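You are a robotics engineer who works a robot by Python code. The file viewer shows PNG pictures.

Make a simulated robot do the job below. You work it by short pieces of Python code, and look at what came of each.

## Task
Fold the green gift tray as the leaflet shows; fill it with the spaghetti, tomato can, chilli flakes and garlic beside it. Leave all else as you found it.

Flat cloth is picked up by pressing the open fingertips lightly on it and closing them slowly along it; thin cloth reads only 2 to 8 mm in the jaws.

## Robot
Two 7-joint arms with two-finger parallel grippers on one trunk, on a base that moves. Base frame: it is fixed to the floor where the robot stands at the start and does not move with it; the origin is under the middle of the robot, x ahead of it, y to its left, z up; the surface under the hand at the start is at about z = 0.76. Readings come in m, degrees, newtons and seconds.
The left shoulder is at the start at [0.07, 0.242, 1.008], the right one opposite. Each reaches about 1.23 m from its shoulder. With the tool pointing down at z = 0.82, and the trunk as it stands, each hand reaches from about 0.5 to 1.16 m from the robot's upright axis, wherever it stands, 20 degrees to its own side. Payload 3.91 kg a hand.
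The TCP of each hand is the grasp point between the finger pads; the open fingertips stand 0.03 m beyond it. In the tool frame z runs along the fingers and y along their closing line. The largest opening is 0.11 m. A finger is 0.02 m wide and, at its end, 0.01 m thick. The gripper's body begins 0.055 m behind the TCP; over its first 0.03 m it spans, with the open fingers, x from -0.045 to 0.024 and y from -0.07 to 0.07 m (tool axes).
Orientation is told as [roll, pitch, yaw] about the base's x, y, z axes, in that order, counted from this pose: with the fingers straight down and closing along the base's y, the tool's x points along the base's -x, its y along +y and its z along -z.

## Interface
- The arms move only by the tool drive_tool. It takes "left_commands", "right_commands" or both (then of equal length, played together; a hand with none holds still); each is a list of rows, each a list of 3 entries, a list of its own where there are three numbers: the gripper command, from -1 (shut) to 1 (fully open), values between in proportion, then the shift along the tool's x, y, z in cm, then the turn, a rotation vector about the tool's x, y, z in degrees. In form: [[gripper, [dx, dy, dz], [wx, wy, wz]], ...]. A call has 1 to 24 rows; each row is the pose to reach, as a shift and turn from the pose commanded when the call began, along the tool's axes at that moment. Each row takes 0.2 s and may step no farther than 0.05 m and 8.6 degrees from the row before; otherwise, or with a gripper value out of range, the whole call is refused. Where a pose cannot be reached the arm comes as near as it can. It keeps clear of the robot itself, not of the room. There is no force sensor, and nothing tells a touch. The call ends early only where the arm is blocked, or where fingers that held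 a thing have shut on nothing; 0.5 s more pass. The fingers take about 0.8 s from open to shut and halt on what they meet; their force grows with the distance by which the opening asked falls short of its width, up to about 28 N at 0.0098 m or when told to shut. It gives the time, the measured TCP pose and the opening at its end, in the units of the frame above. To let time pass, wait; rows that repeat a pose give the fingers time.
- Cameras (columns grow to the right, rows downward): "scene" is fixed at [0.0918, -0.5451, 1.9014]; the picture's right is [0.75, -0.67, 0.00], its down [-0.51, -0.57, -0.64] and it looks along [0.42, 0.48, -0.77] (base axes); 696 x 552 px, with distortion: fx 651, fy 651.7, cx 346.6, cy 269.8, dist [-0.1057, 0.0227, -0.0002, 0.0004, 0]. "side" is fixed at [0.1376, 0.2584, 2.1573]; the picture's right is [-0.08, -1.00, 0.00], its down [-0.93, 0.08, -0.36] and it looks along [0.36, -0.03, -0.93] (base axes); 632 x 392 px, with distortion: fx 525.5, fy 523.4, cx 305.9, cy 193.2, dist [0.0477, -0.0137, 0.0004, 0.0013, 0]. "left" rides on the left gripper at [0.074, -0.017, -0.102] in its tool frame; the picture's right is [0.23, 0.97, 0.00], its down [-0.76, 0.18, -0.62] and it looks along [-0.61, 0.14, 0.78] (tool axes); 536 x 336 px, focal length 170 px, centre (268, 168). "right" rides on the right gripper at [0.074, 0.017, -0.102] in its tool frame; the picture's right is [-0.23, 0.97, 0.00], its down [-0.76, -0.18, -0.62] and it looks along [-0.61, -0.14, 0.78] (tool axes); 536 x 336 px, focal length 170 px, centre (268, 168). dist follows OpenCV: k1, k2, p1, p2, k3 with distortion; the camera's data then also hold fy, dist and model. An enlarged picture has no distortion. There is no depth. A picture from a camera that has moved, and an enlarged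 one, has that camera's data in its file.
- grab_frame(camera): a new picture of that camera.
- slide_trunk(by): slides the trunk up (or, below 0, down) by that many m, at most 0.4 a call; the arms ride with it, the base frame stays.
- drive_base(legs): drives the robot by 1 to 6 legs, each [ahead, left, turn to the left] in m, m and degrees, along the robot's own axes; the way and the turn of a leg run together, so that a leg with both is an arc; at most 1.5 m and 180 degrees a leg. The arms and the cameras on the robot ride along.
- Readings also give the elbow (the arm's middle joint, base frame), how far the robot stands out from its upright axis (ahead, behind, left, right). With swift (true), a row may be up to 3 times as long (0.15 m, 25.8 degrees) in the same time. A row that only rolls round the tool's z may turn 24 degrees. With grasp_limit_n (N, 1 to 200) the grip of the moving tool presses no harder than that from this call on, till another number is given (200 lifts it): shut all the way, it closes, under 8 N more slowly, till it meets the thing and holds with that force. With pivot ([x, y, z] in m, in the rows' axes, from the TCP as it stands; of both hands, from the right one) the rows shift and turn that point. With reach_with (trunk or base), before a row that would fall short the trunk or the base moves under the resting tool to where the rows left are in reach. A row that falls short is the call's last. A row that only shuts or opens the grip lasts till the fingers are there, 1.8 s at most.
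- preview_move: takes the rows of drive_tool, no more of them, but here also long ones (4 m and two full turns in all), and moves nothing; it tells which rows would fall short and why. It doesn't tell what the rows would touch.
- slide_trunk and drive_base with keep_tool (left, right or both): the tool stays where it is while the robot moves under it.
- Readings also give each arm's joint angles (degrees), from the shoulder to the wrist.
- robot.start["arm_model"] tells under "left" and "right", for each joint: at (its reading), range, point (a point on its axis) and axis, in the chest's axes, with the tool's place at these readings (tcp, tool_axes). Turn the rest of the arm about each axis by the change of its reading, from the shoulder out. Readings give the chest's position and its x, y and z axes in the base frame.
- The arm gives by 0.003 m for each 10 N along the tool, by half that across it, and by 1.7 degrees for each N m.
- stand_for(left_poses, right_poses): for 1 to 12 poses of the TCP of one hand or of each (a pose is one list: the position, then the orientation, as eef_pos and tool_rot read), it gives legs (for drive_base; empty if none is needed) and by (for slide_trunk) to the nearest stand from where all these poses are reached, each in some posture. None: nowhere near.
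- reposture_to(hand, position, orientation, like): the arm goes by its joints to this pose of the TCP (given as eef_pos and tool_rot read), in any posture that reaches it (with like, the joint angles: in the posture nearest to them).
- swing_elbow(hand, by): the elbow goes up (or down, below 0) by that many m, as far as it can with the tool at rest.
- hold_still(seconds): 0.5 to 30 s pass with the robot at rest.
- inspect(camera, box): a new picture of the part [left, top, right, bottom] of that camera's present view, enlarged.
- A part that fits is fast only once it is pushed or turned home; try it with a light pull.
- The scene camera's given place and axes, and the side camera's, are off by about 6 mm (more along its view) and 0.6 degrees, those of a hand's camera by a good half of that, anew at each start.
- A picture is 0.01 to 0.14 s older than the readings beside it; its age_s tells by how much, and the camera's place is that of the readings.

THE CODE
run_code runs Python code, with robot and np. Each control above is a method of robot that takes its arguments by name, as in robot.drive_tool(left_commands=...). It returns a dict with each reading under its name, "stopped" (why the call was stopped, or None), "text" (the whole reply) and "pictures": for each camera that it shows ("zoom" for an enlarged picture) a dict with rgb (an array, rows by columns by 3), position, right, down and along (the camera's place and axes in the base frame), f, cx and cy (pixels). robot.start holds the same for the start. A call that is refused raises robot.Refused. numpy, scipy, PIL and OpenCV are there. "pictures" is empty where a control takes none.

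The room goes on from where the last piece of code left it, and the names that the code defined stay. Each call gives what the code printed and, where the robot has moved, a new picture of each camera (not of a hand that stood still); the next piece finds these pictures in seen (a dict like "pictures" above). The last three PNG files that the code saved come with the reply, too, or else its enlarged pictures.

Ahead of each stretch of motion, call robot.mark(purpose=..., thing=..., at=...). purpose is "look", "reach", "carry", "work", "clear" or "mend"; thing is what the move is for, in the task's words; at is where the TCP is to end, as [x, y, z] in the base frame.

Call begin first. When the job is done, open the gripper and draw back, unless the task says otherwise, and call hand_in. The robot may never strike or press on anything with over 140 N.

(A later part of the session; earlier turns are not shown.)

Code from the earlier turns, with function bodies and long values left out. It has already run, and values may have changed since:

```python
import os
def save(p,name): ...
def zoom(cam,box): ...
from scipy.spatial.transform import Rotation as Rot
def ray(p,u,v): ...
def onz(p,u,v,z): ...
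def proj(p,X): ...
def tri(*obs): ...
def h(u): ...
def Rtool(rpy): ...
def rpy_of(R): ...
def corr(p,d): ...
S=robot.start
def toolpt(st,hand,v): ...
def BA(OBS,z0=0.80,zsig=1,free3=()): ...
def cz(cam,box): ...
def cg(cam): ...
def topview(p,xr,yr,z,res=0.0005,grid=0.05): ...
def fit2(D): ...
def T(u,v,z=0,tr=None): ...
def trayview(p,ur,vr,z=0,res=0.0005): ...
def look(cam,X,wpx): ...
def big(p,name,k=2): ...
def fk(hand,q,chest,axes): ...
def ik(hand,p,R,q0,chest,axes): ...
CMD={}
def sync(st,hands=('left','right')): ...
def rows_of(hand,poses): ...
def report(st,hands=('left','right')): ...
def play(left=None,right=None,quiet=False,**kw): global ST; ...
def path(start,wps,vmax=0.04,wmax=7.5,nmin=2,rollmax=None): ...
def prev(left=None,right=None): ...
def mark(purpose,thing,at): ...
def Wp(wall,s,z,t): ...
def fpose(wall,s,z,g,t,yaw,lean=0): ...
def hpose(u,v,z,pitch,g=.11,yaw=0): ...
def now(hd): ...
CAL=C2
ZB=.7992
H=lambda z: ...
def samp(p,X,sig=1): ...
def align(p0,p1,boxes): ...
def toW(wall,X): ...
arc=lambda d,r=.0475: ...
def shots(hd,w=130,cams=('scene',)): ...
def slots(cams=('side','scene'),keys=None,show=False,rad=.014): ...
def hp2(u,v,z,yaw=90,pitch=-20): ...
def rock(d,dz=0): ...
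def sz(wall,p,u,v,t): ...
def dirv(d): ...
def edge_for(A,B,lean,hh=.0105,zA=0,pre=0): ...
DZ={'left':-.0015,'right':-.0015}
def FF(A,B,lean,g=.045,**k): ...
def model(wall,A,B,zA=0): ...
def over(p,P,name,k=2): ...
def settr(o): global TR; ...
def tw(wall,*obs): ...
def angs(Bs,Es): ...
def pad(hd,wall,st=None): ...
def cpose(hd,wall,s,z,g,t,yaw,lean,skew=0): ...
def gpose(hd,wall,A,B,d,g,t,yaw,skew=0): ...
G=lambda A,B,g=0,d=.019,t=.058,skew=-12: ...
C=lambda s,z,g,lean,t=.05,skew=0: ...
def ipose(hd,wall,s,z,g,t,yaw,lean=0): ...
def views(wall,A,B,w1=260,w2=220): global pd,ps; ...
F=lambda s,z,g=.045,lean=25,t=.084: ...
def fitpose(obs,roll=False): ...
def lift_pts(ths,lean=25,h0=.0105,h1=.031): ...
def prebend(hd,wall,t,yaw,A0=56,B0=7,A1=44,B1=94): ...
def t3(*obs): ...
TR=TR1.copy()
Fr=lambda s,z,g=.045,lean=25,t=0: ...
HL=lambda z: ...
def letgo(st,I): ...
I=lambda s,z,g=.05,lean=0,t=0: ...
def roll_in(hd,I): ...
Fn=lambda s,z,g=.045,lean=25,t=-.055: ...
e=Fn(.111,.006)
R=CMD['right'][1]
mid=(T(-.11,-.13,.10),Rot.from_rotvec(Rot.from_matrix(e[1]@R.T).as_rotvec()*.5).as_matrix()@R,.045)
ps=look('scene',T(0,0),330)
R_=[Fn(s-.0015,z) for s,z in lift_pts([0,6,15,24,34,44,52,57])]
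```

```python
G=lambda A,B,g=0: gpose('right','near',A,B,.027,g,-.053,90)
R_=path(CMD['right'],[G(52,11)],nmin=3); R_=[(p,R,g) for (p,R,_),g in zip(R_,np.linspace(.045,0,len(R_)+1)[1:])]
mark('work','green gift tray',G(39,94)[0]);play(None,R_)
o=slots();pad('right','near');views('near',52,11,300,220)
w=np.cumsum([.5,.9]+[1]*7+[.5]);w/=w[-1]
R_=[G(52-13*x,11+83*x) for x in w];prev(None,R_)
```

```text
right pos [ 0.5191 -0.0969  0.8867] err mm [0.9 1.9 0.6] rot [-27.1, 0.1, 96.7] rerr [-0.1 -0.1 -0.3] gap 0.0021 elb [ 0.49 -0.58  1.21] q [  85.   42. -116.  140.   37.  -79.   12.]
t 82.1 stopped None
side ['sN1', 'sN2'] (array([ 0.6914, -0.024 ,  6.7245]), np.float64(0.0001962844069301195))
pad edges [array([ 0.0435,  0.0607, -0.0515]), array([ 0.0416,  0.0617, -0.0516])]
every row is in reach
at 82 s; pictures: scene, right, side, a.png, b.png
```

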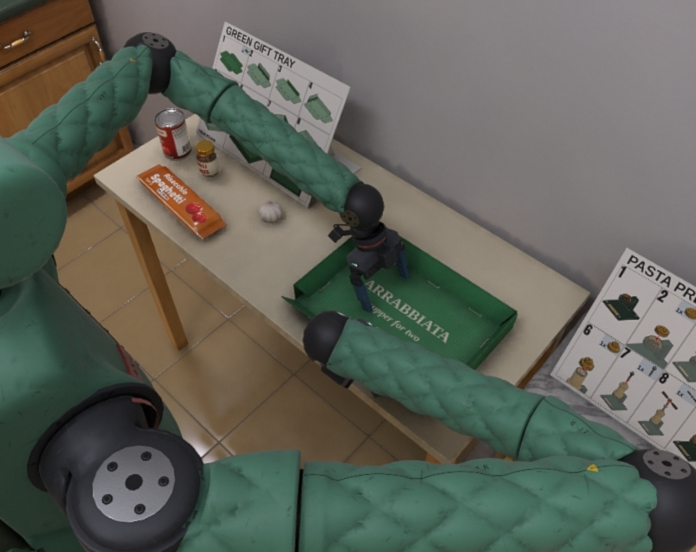

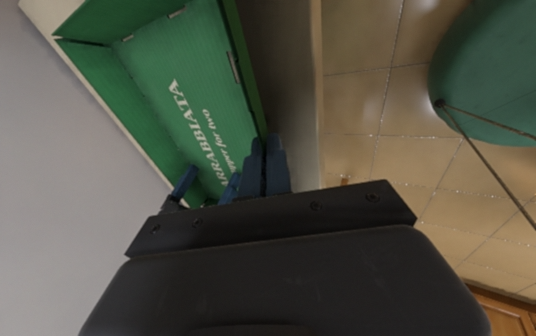

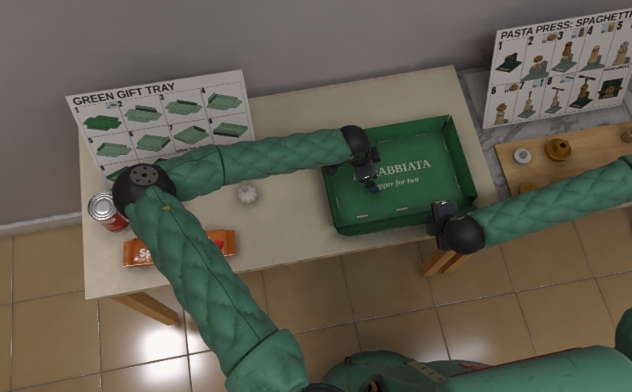

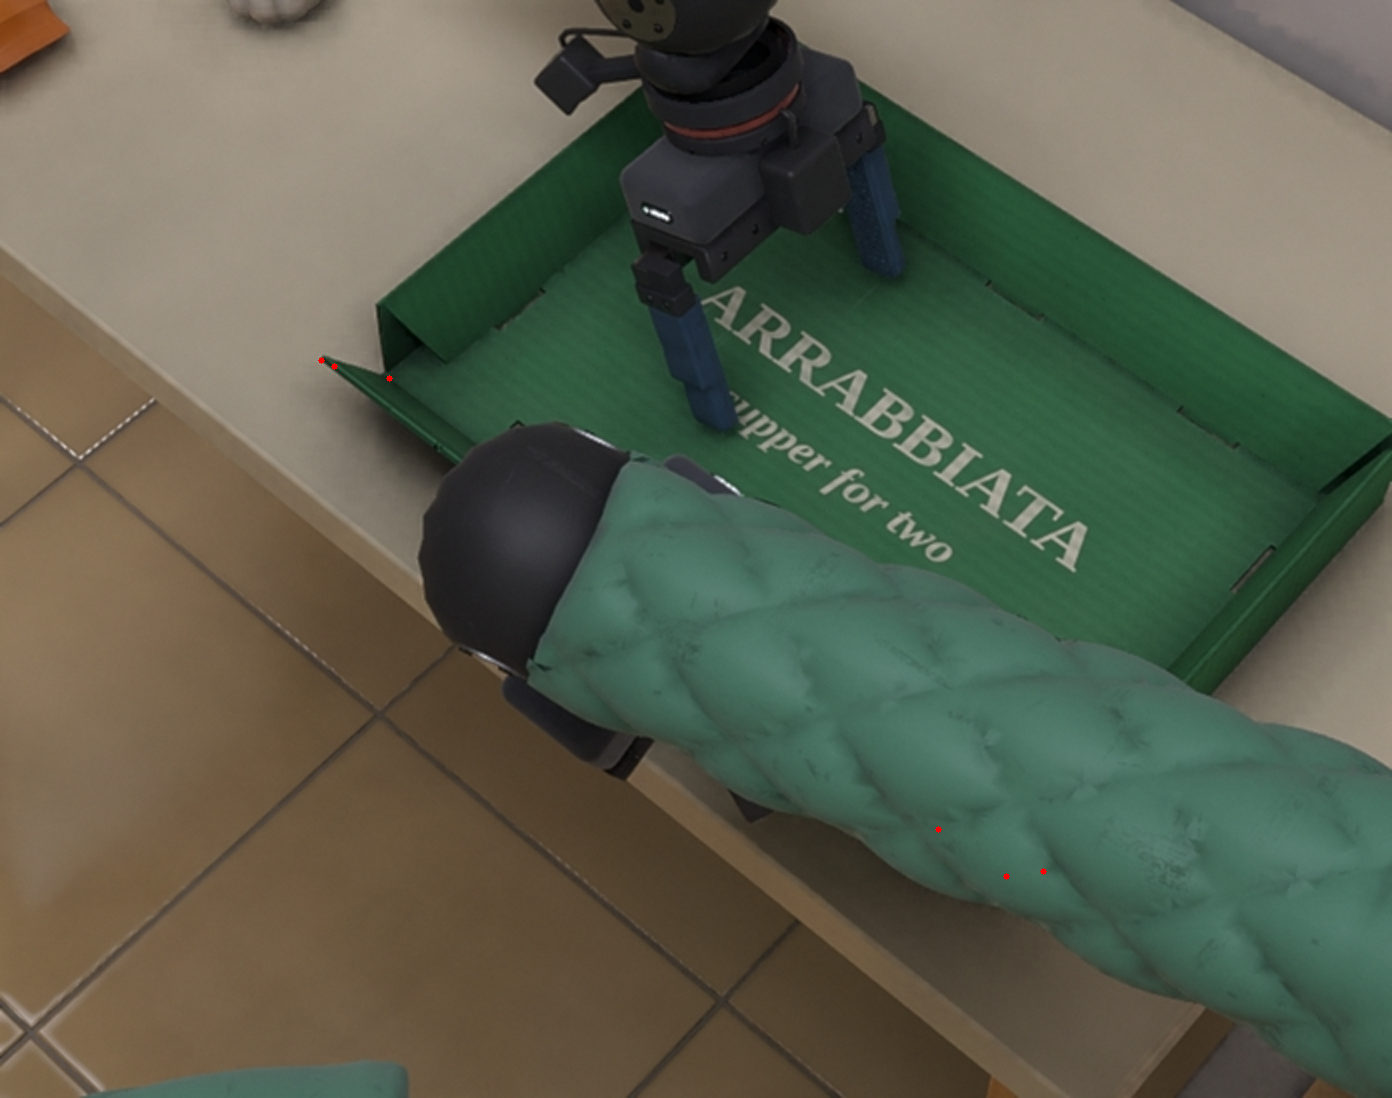

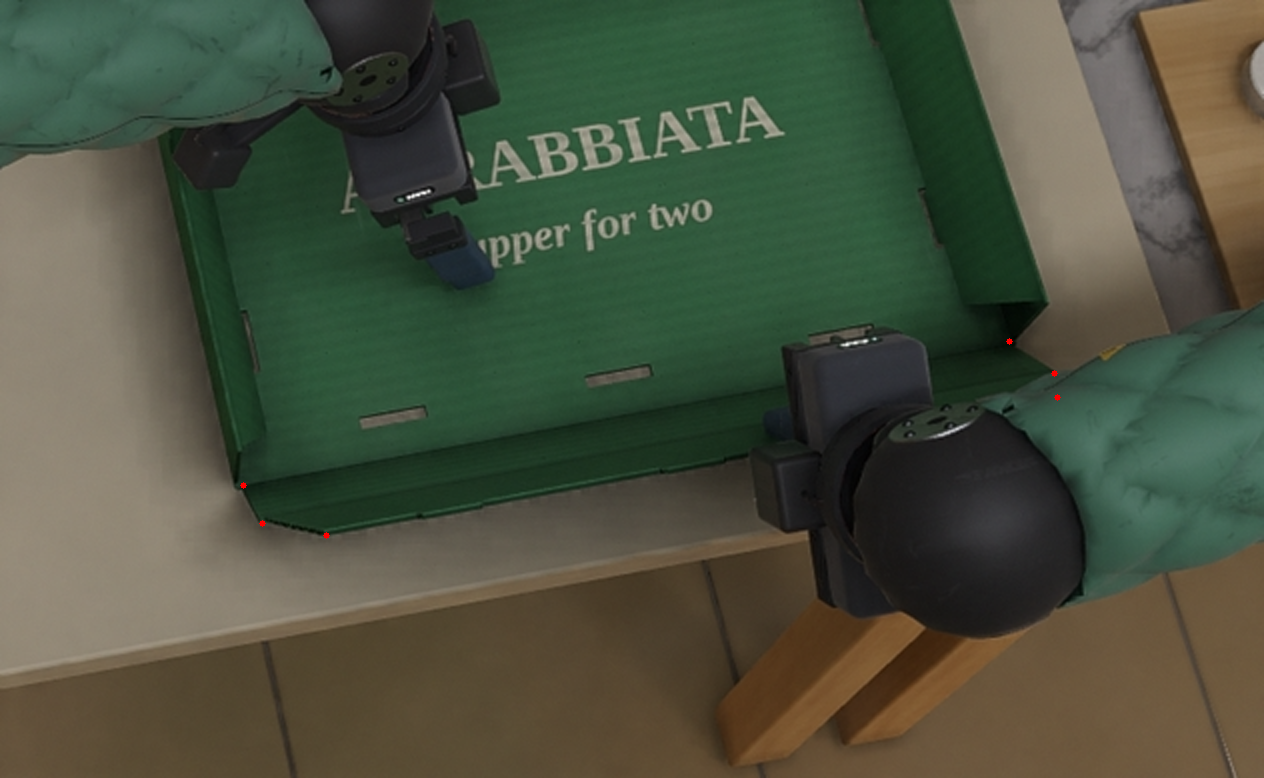

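```python
I=lambda s,z,g=.05,lean=0,t=-.045: ipose('right','near',s,z,g,t,90,lean)
p,R,_=R_[-1]
R_+=[(p+R@[0,0,-.001],R,.02)];R_+=path(R_[-1],[I(.018,.064,.035,-35),I(.049,.086,.048,-17)])
mark('work','green gift tray',R_[-1][0]);play(None,R_)
settr(slots());views('near',25,44,300,220)
```

```text
right pos [ 0.5098 -0.0907  0.9213] err mm [-1.5  0.9  3.4] rot [17.2, -0.1, 96.7] rerr [ 0.1  0.2 -0.3] gap 0.0481 elb [ 0.51 -0.56  1.25] q [  91.   40. -110.  127.   96.  -77.  -13.]
t 86.7 stopped None
side ['sN1', 'sN2'] (array([ 0.69  , -0.0249,  6.7469]), np.float64(0.0002692598635903945))
scene ['sN1', 'sN3', 'sR2'] (array([ 0.6904, -0.0222,  7.9338]), np.float64(0.0037489906935316286))
TR [ 0.6902 -0.0236  7.3404]
at 87 s; pictures: scene, right, side, a.png, b.png
```

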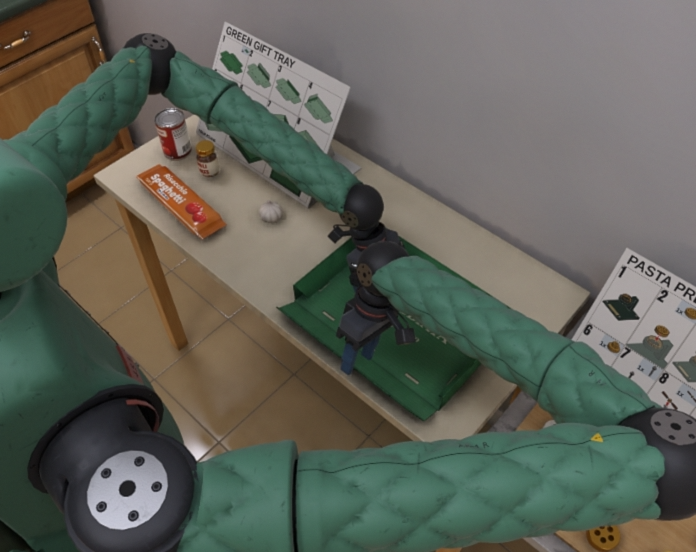

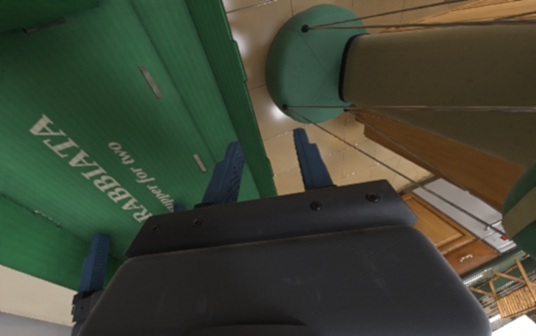

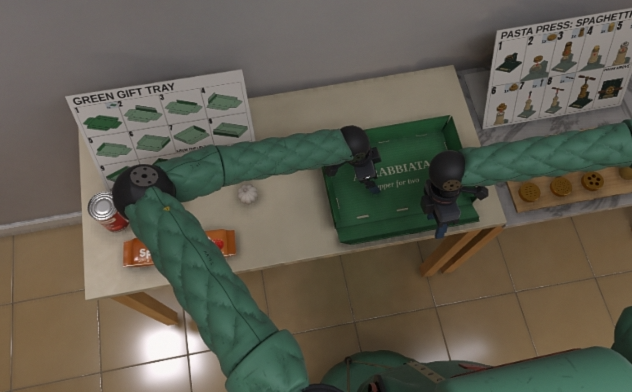

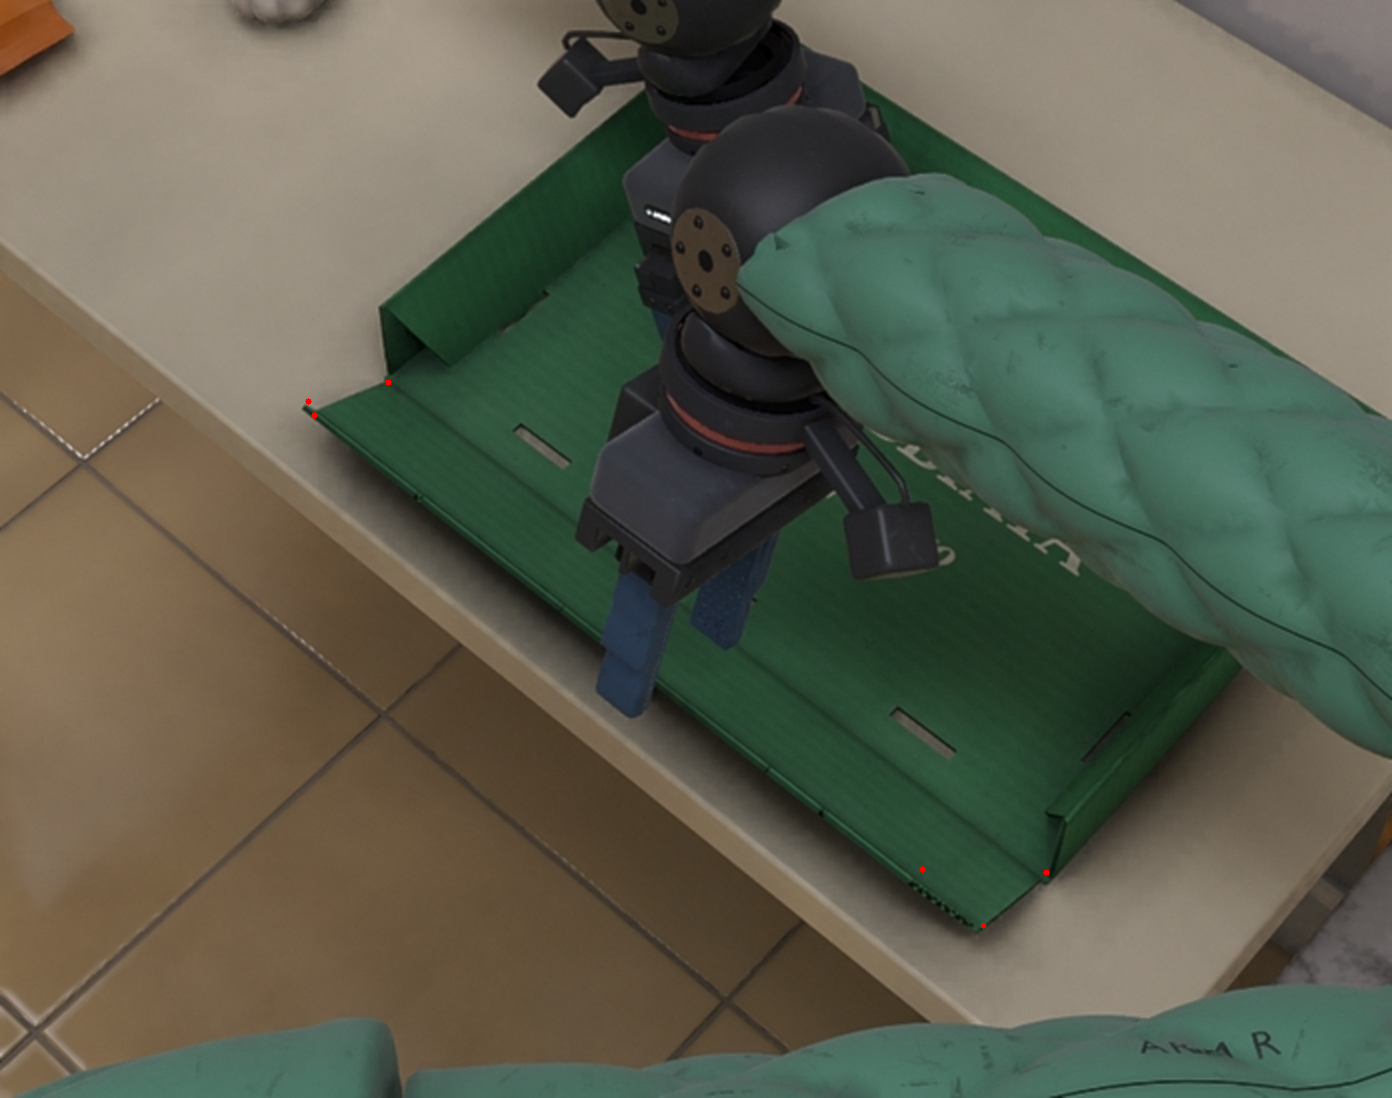

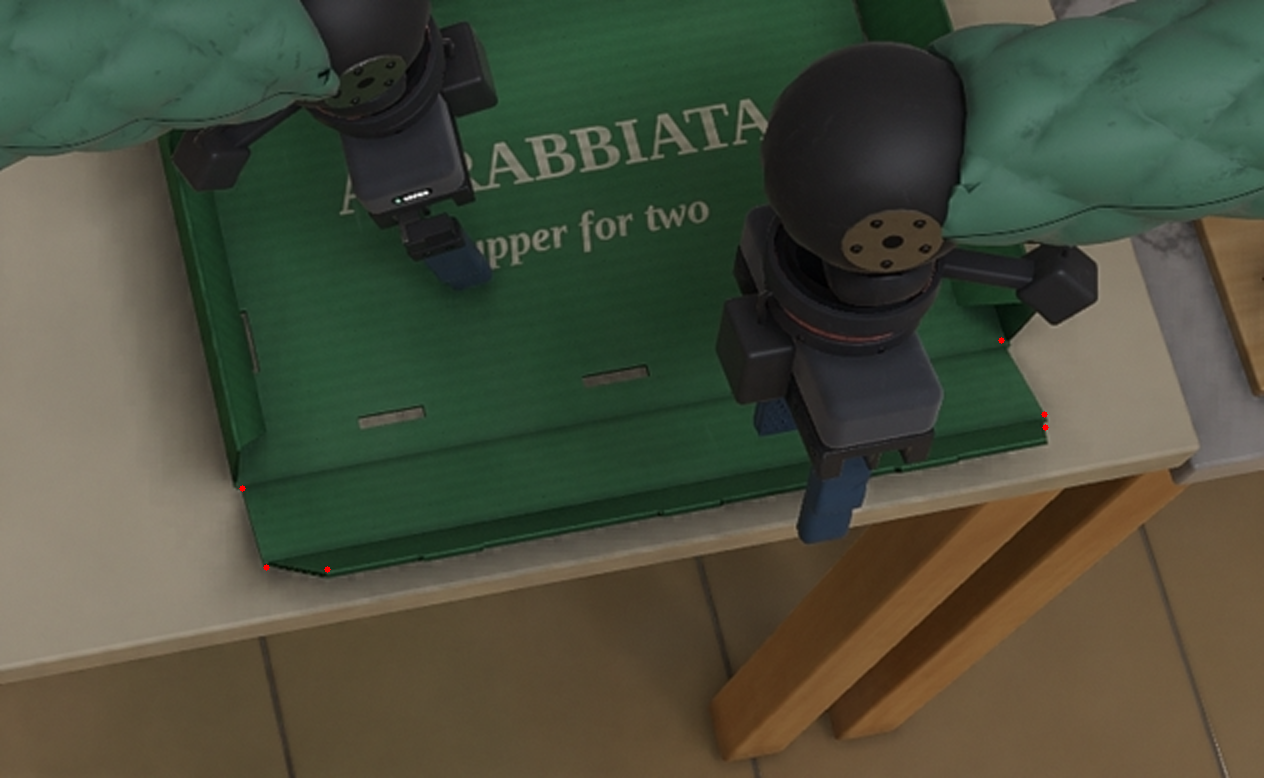

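```python
settr(slots(keys=['sN1','sN2','sN3']))
I=lambda s,z,g=.05,lean=0,t=-.04: ipose('right','near',s-.001,z,g,t,90,lean)
R_=path(CMD['right'],[I(.082,.079,lean=-7),I(.085,.064,lean=-2),I(.079,.054)],vmax=.03)+[I(.064,.059)]+roll_in('right',I)[-14:]+[I(-.0075,.0135,.005)]
prev(None,R_)
mark('work','green gift tray',R_[-1][0]);play(None,R_)
views('near',90,158,300,220);pad('right','near');big(look('right',Wp('near',-.02,0,-.11),150),'c')
```

```text
side ['sN1', 'sN2'] (array([ 0.69  , -0.0249,  6.7483]), np.float64(0.0003149239855386385))
scene ['sN1', 'sN3'] (array([ 0.6893, -0.0247,  6.7102]), np.float64(5.256942432421696e-05))
TR [ 0.6896 -0.0248  6.7292]
every row is in reach
right pos [ 0.5751 -0.0784  0.8446] err mm [-1.   0.1  4.9] rot [-0.8, -0.1, 96.8] rerr [ 0.2 -0.8  0.1] gap 0.0163 elb [ 0.52 -0.54  1.22] q [  88.   37. -115.  123.   72.  -69.   -7.]
t 91.3 stopped None
pad edges [array([ 0.0032,  0.0151, -0.0391]), array([-0.0131,  0.0153, -0.0391])]
at 91 s; pictures: scene, right, side, a.png, b.png, c.png
```

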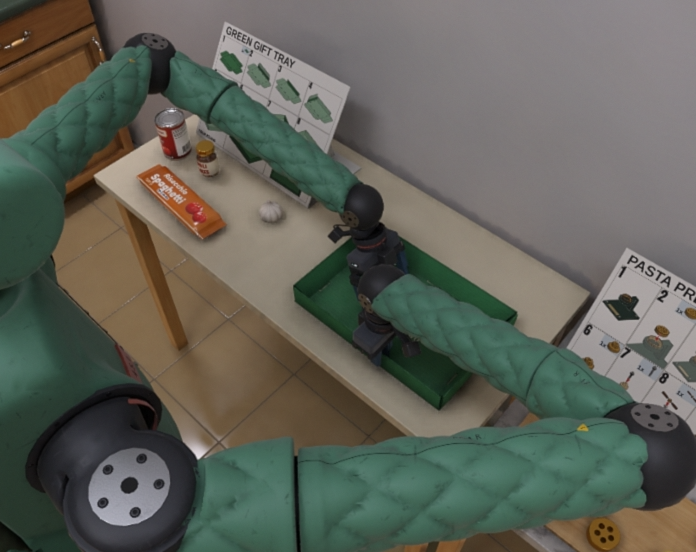

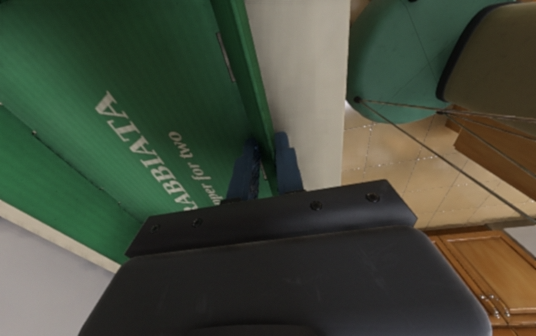

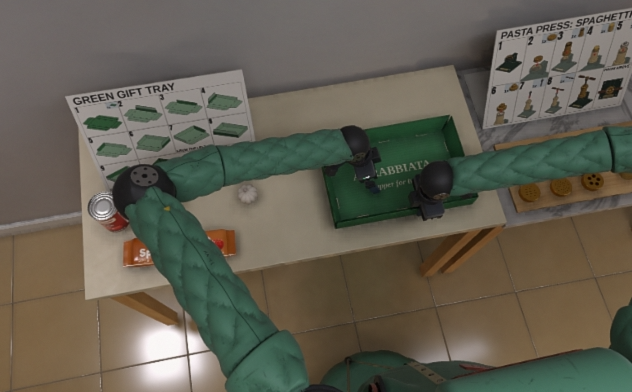

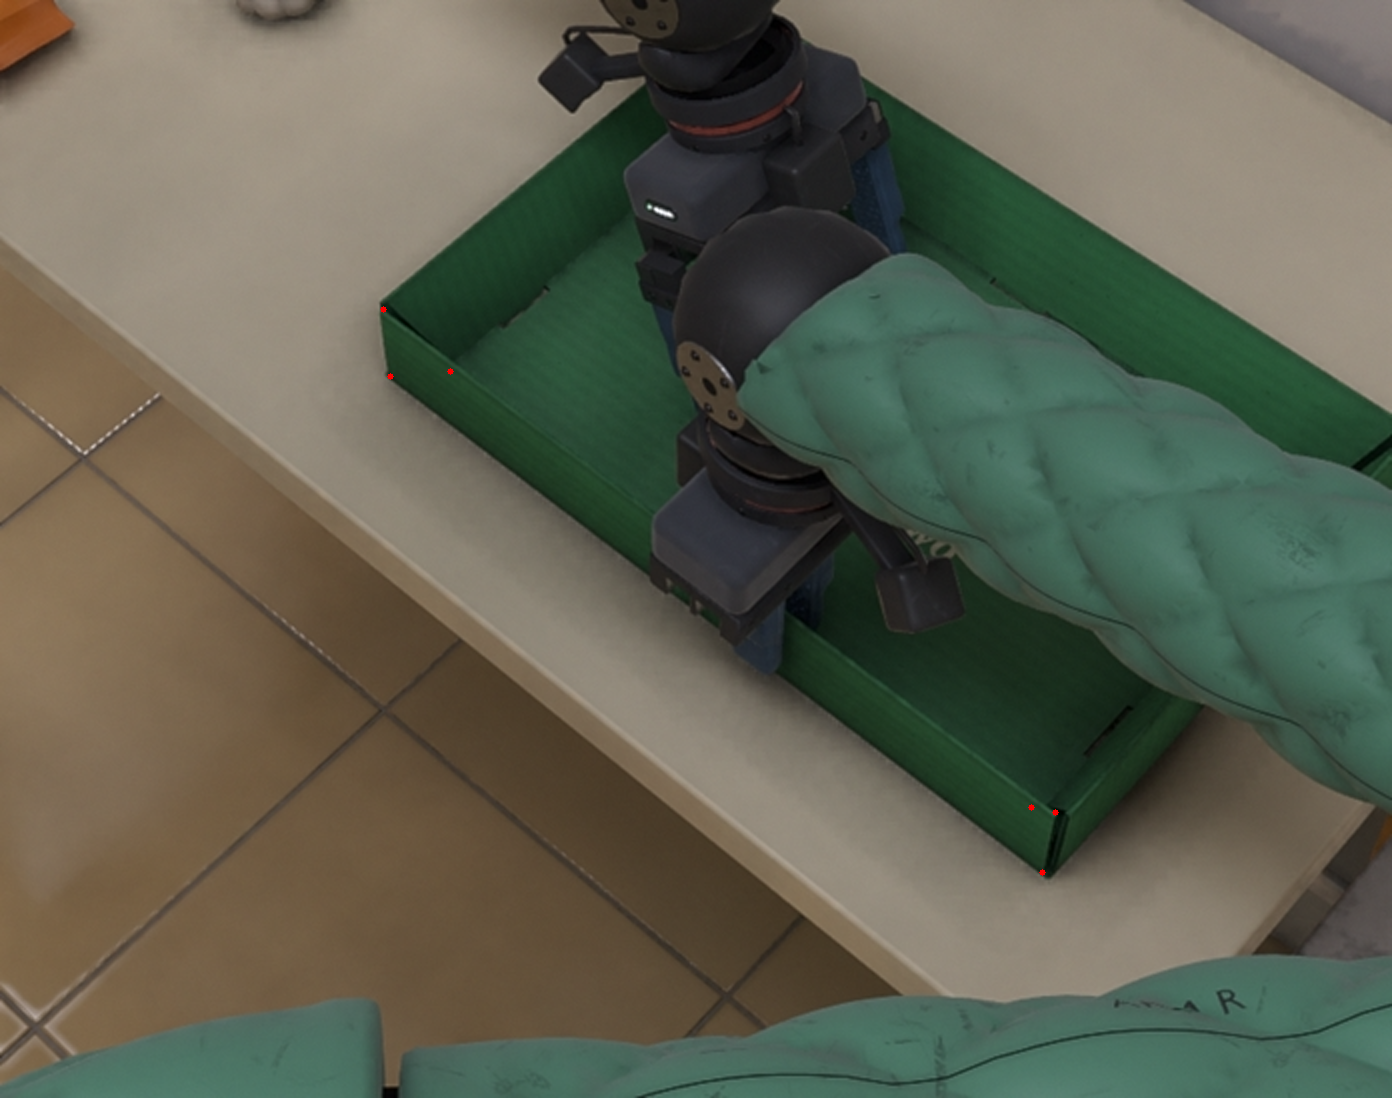

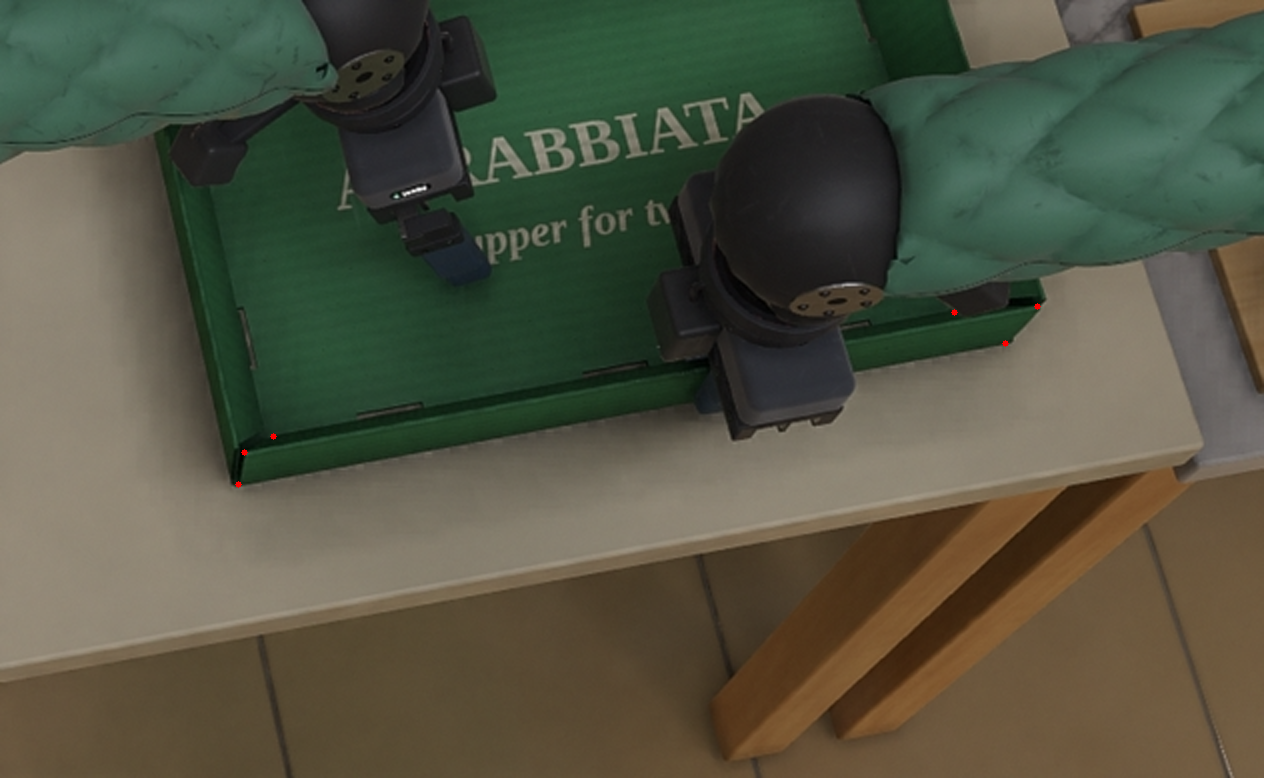

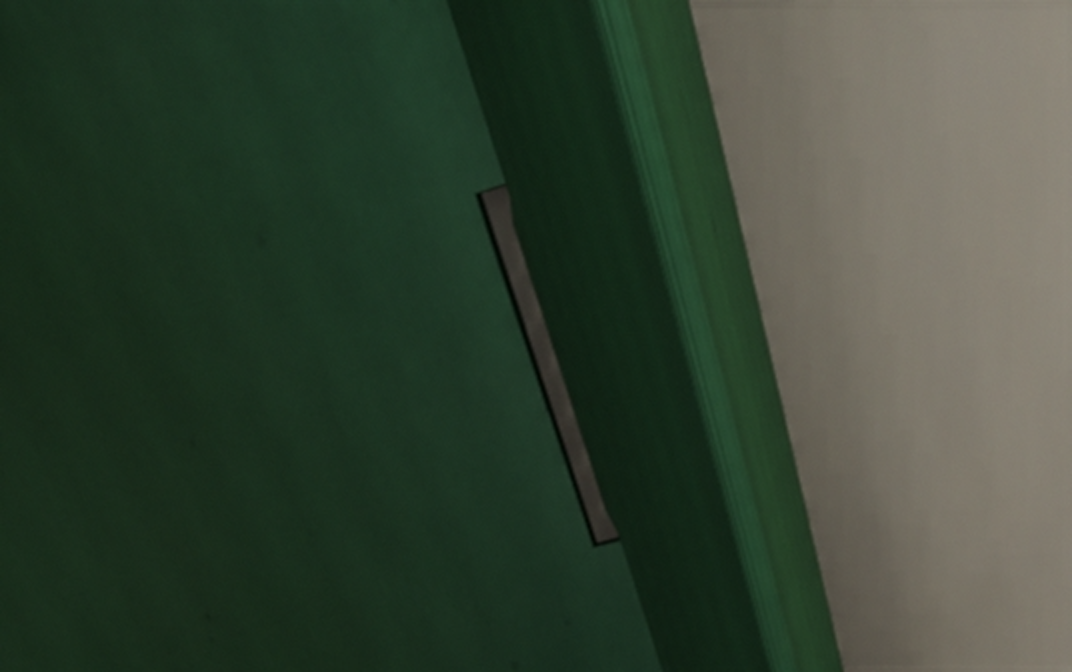

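```python
ps=cz('scene',[120,95,300,245]);big(ps,'a');pd=cz('side',[80,165,270,280]);big(pd,'b')
print(sorted(os.listdir('.'))[:60])
```

```text
['.link', '.mark', '.new', '.shown', 'a.png', 'b.png', 'c.png', 'now.json', 'pics', 'printed.txt']
at 91 s; pictures: a.png, b.png
```

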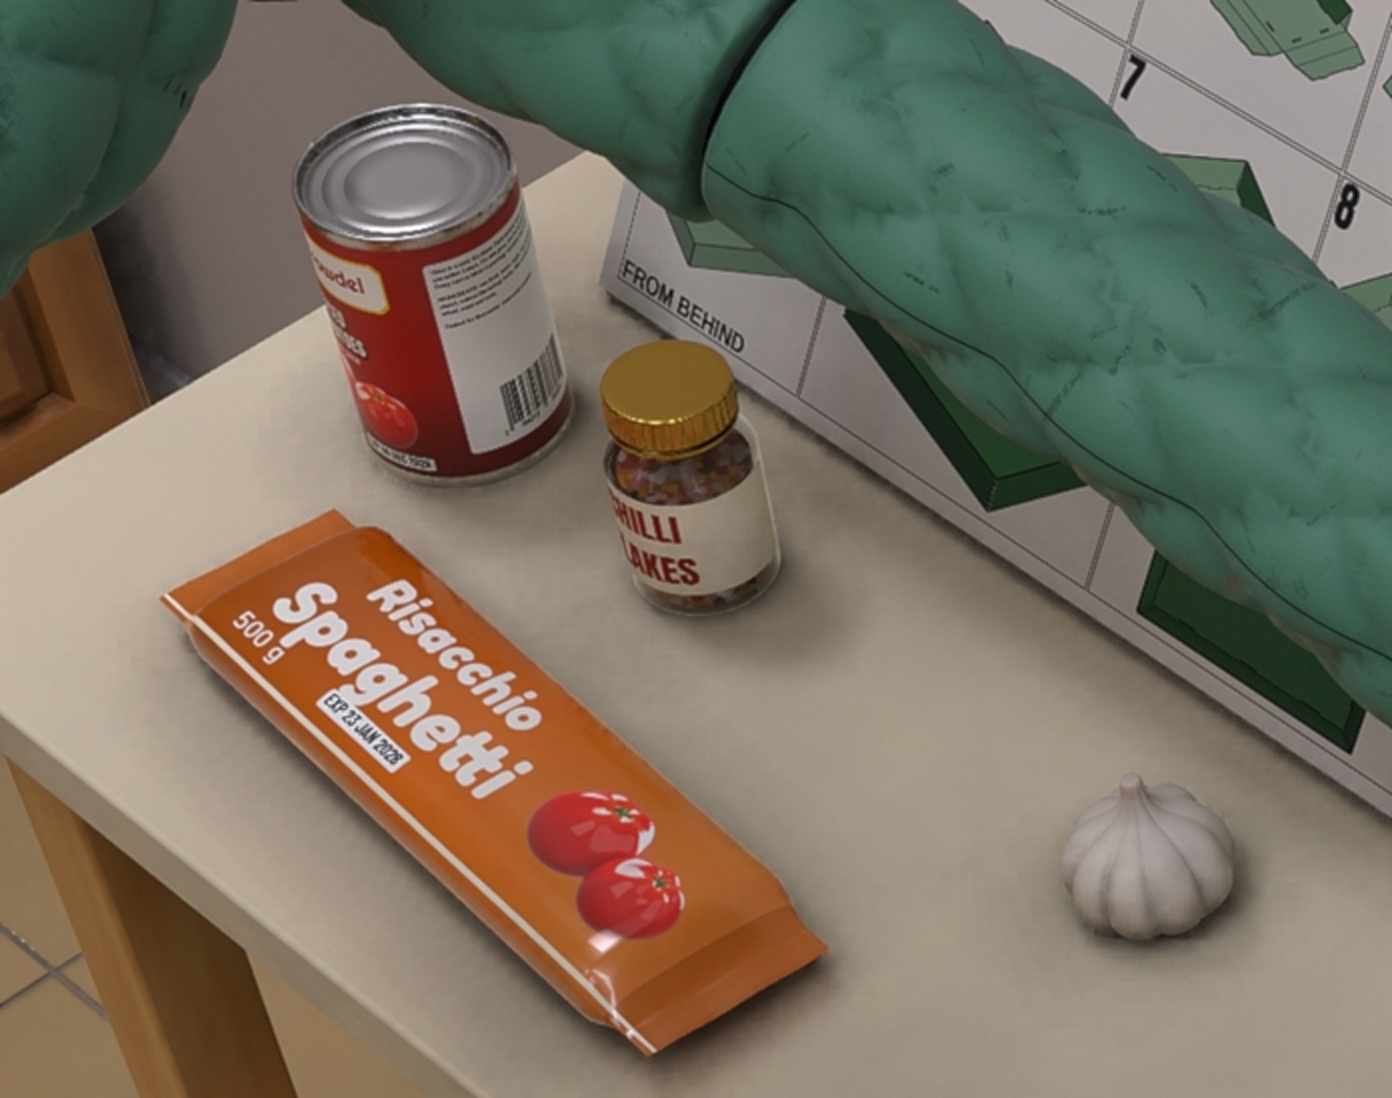

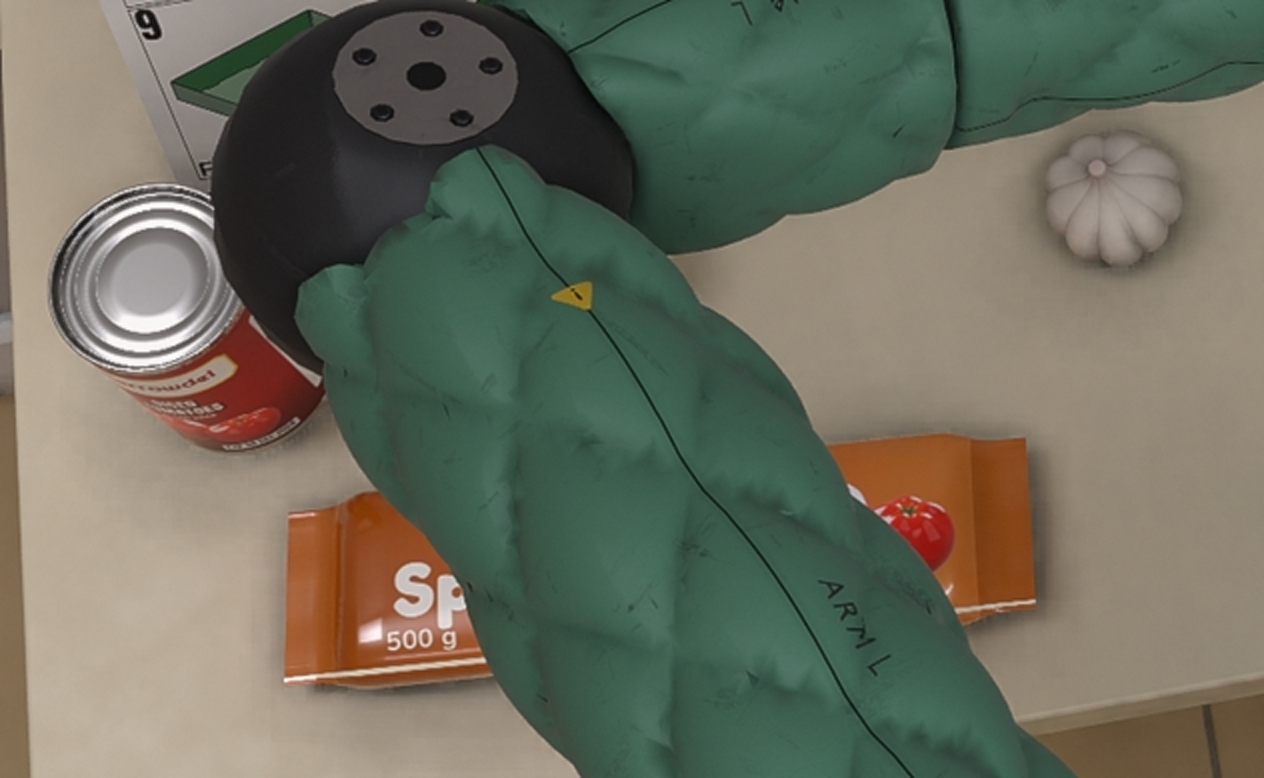

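```python
sp=[t3((ps,*a_),(pd,*b_)) for a_,b_ in (((160,598),(284,684)),((334,509),(288,513)),((828,950),(1025,438)),((650,1056),(1036,609)))]
print(sp);sp=np.array([s[0] for s in sp]);SPC=sp.mean(0);ax=(sp[0]+sp[1]-sp[2]-sp[3])/2
SPY=np.degrees(np.arctan2(-ax[0],ax[1]));print(SPC,np.linalg.norm(ax),SPY,np.linalg.norm(sp[0]-sp[1]))
CAN=t3((ps,405,176),(pd,152,278));print('can',CAN,onz(ps,h(293),h(190),CAN[0][2]),onz(ps,h(516),h(165),CAN[0][2]))
print('garlic tip',t3((ps,1131,779),(pd,1097,168)),'mid',t3((ps,1148,862),(pd,1114,198)),'w',np.linalg.norm(onz(pd,h(1046),h(200),.817)-onz(pd,h(1182),h(195),.817)))
print('jar top',tri((ps,h(668),h(382)),(corr(S['pictures']['side'],CAL['side']),156.5,199.5)),'base',onz(ps,h(706),h(558),.797))
print(np.linalg.norm(onz(ps,h(600),h(390),.878)-onz(ps,h(735),h(375),.878)),np.linalg.norm(onz(ps,h(617),h(530),.825)-onz(ps,h(772),h(500),.825)))
print('leaflet', onz(ps,h(608),h(297),.797))
pS=corr(S['pictures']['scene'],CAL['scene']);pD=corr(S['pictures']['side'],CAL['side'])
print(tri((pS,225,22),(pD,66,97)),tri((pS,350,85),(pD,243,70)),tri((pS,308,206),(pD,261,167)))
```

```text
[(array([0.4769, 0.7058, 0.8108]), [0.0001, 0.0001]), (array([0.5461, 0.7083, 0.8091]), [0.0001, 0.0001]), (array([0.5561, 0.4181, 0.8089]), [0.0002, 0.0002]), (array([0.4864, 0.4151, 0.811 ]), [0.0005, 0.0005])]
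[0.5164 0.5618 0.81  ] 0.29062116257128945 1.9246185944687881 0.0692873534227217
can (array([0.6126, 0.7316, 0.9048]), [0.0001, 0.0001]) [0.5799 0.7503 0.9048] [0.6445 0.7117 0.9048]
garlic tip (array([0.6544, 0.3823, 0.8476]), [0.0004, 0.0004]) mid (array([0.6548, 0.3792, 0.8121]), [0.0003, 0.0003]) w 0.055021655990228506
jar top (array([0.6309, 0.6058, 0.882 ]), [0.0017, 0.0017]) base [0.6359 0.6136 0.797 ]
0.04502182256430392 0.05353475635364769
leaflet [0.688 0.758 0.797]
(array([0.8345, 0.7749, 1.0622]), [0.0001, 0.0001]) (array([0.8786, 0.3559, 1.0698]), [0.0016, 0.0016]) (array([0.7339, 0.3396, 0.8093]), [0.0004, 0.0004])
at 91 s; pictures: none, as the robot has not moved
```

```python
def P(x,y,z,yaw,g,pitch=0): return (np.array([x+.001,y,z+DZ['left']]),Rtool([0,pitch,yaw]),g)
I=lambda s,z,g=.05,lean=0,t=-.04: ipose('right','near',s,z,g,t,90,lean)
R_=[I(-.023,.016,.032)]
R_+=path(R_[0],[I(-.029,.066,.045),(np.array([.59,-.2,.96]),CMD['right'][1],.08),(np.array([.60,-.38,.98]),CMD['right'][1],.11)])
p,R,g=CMD['left'];y0=SPY-90
L=[CMD['left']]+path(CMD['left'],[(p+[-.002,.01,.07],Rtool([0,-16,-84]),.11),P(.60,.31,.94,-86,.108,-7),P(SPC[0]+.004,SPC[1]-.025,.915,y0,.106),P(SPC[0],SPC[1],.872,y0,.106)])
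prev(L,R_);print(len(L),len(R_))
mark('reach','spaghetti',[SPC[0],SPC[1],.831]);play(L,R_)
pq=cg('left');over(pq,sp,'a');big(look('side',T(0,0),200),'b')
```

```text
every row is in reach
22 14
left pos [0.5166 0.5607 0.872 ] err mm [-0.8 -1.1  2. ] rot [0.1, -0.3, -87.9] rerr [-0.3 -0.1  0.2] gap 0.107 elb [0.1  0.78 1.25] q [  90.   90. -114.  121.   77.  -69.  -55.]
right pos [ 0.5991 -0.3775  0.984 ] err mm [-0.9  2.5  4. ] rot [-0.2, -0.2, 96.9] rerr [ 0.2 -0.2  0.2] gap 0.1087 elb [ 0.27 -0.74  1.28] q [ 101.   72. -113.  125.   85.  -78.  -44.]
t 96.7 stopped None
at 97 s; pictures: scene, right, left, side, a.png, b.png
```

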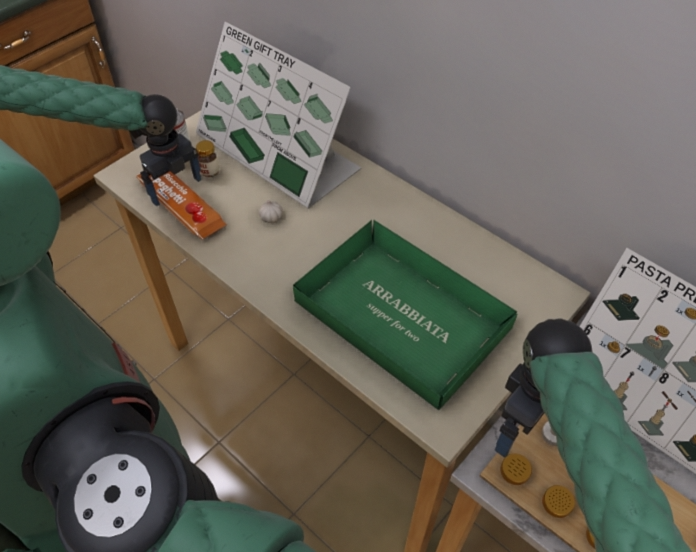

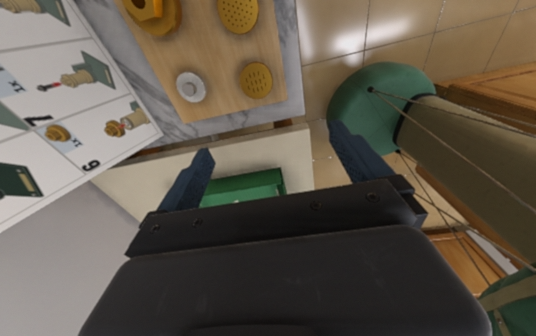

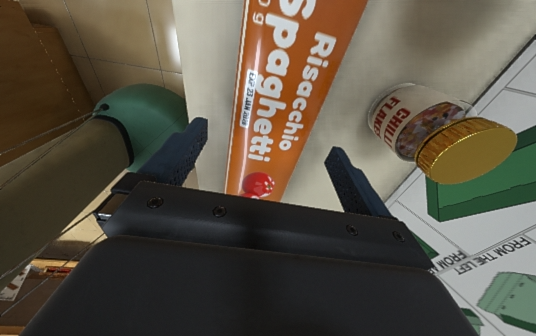

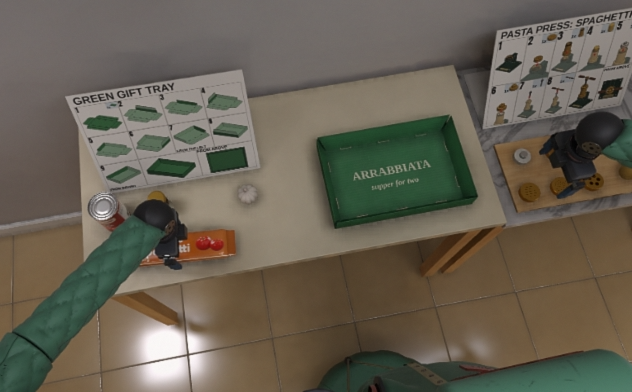

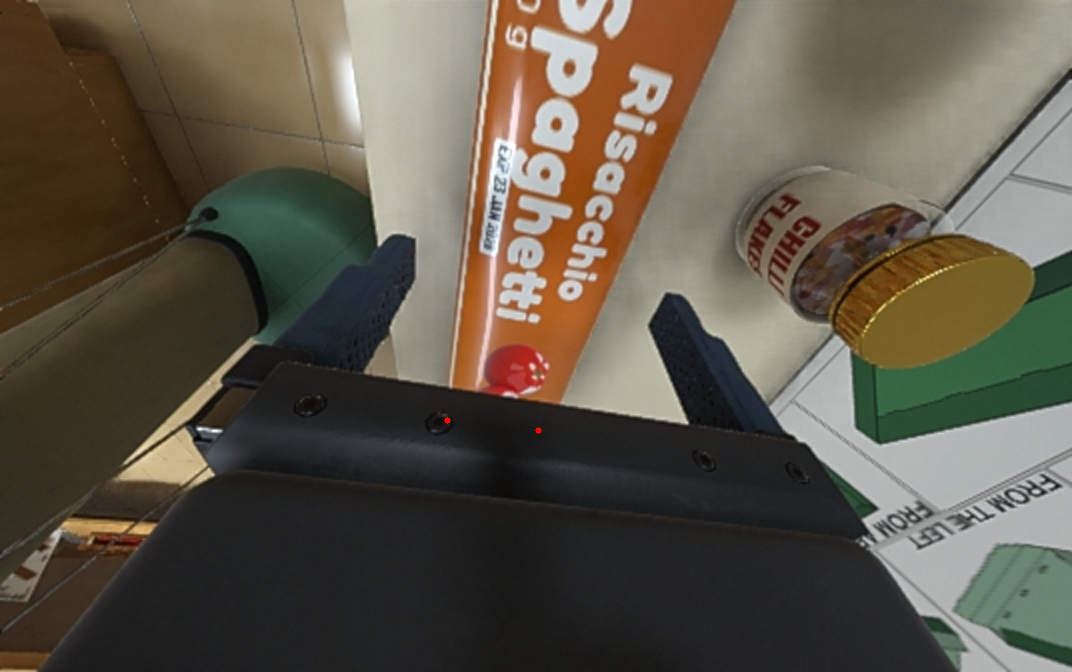

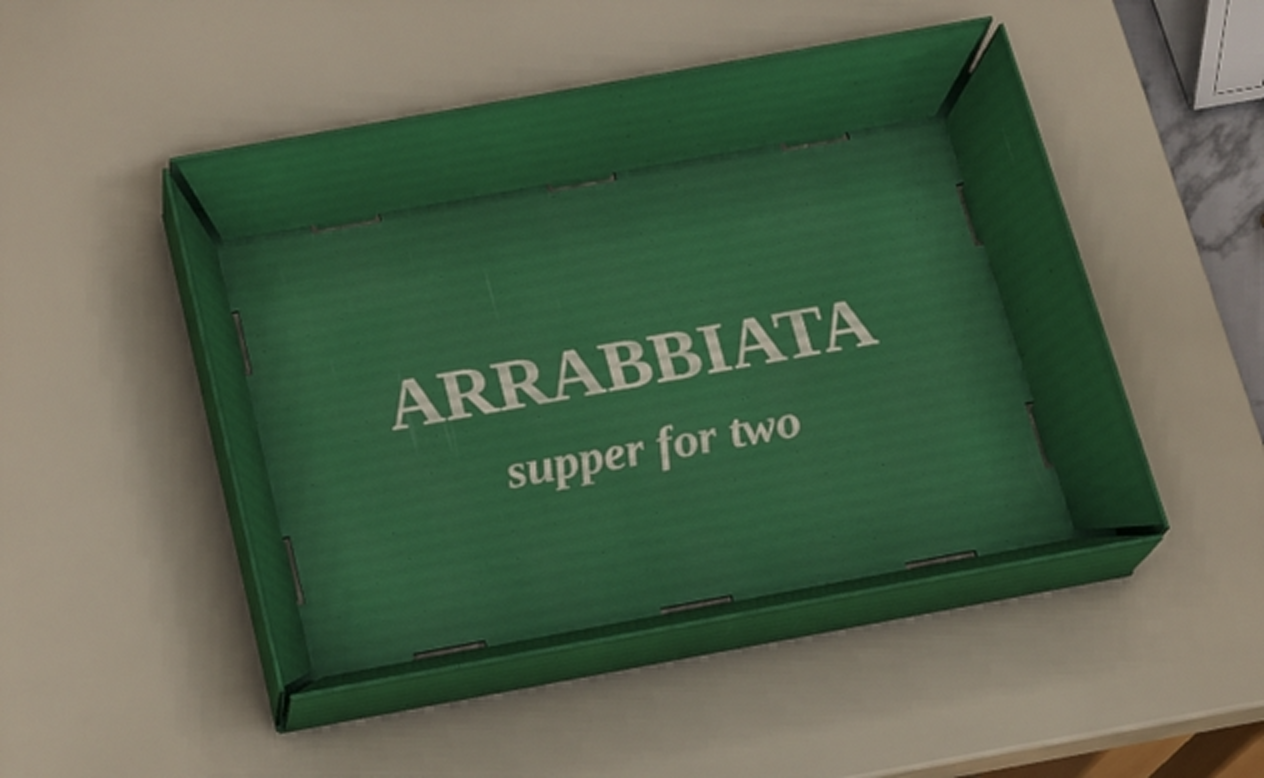

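```python
JAR=t3((ps,668,382),(pq,947,310));print('jar',JAR)
print([onz(pq,h(u),h(v),.815) for u,v in ((462,250),(622,270))])
pt=look('side',T(0,0),200)
cs=np.array([onz(pt,h(u),h(v),ZB+.0505) for u,v in ((165,162),(996,19),(1167,529),(283,696))]);print(cs.mean(0),np.degrees(np.arctan2(*(cs[1]+cs[2]-cs[0]-cs[3])[:2]*[1,-1])),TR)
L=path(CMD['left'],[P(SPC[0],SPC[1],.833,y0,.106)],nmin=4)
mark('reach','spaghetti',L[-1][0])
L+=[(L[-1][0],L[-1][1],0)]
play(L,grasp_limit_n=18)
```

```text
jar (array([0.6342, 0.6086, 0.8809]), [0.0009, 0.0009])
[array([0.4795, 0.5548, 0.815 ]), array([0.5585, 0.5656, 0.815 ])]
[ 0.6911 -0.0236  0.8497] 6.899934454256098 [ 0.6896 -0.0248  6.7292]
left pos [0.5174 0.5594 0.832 ] err mm [ 0.  -2.4  1. ] rot [-0.1, -0.2, -88.1] rerr [-0.2  0.1 -0. ] gap 0.077 elb [0.12 0.78 1.25] q [  86.   88. -115.  119.   75.  -65.  -54.]
t 99.4 stopped None
at 99 s; pictures: scene, left, side, 374_zoom.png
```

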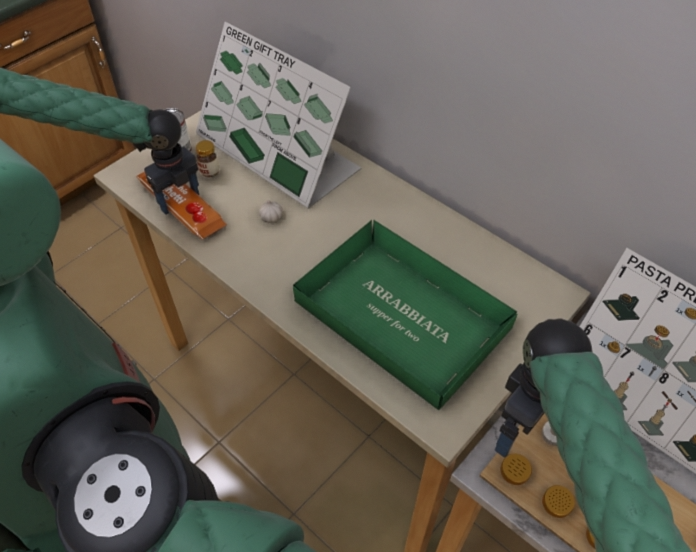

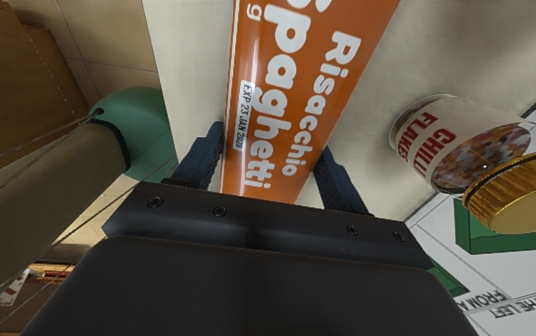

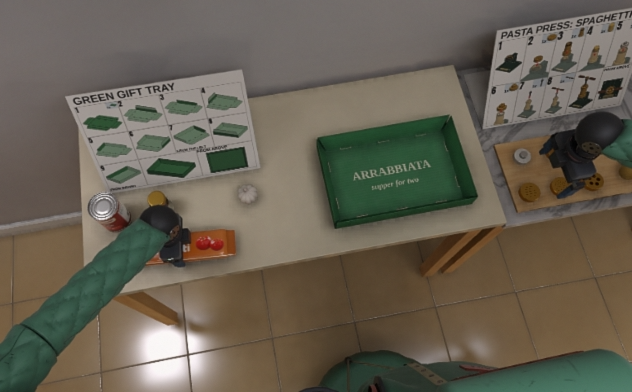

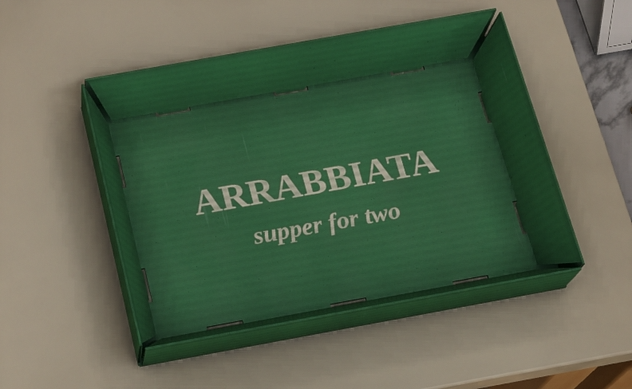

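```python
TR=np.array([.6905,-.024,6.8]);yT=TR[2]-90
d=T(-.043,0)
L=path(CMD['left'],[P(SPC[0],SPC[1]-.01,.89,y0,0),P(.535,.40,.935,y0+1,0),P(d[0]-.012,d[1]+.06,.93,yT-.3,0),P(d[0],d[1]+.001,.90,yT,0)])
mark('carry','spaghetti',[d[0],d[1],.835]);play(L)
ps=look('scene',T(0,0,.05),300);pd=look('side',T(0,0,.05),220)
pp=[T(-.043+a,b,.079) for a in(-.0346,.0346) for b in (-.145,.145)]
over(ps,pp,'a');over(pd,pp,'b')
```

```text
left pos [ 0.6489 -0.0272  0.9005] err mm [0.1 0.9 2.5] rot [0.0, 0.2, -83.1] rerr [0.2 0.  0.1] gap 0.077 elb [0.56 0.45 1.22] q [  86.   27. -104.  111.   80.  -77.    3.]
t 104.8 stopped None
at 105 s; pictures: scene, left, side, a.png, b.png
```

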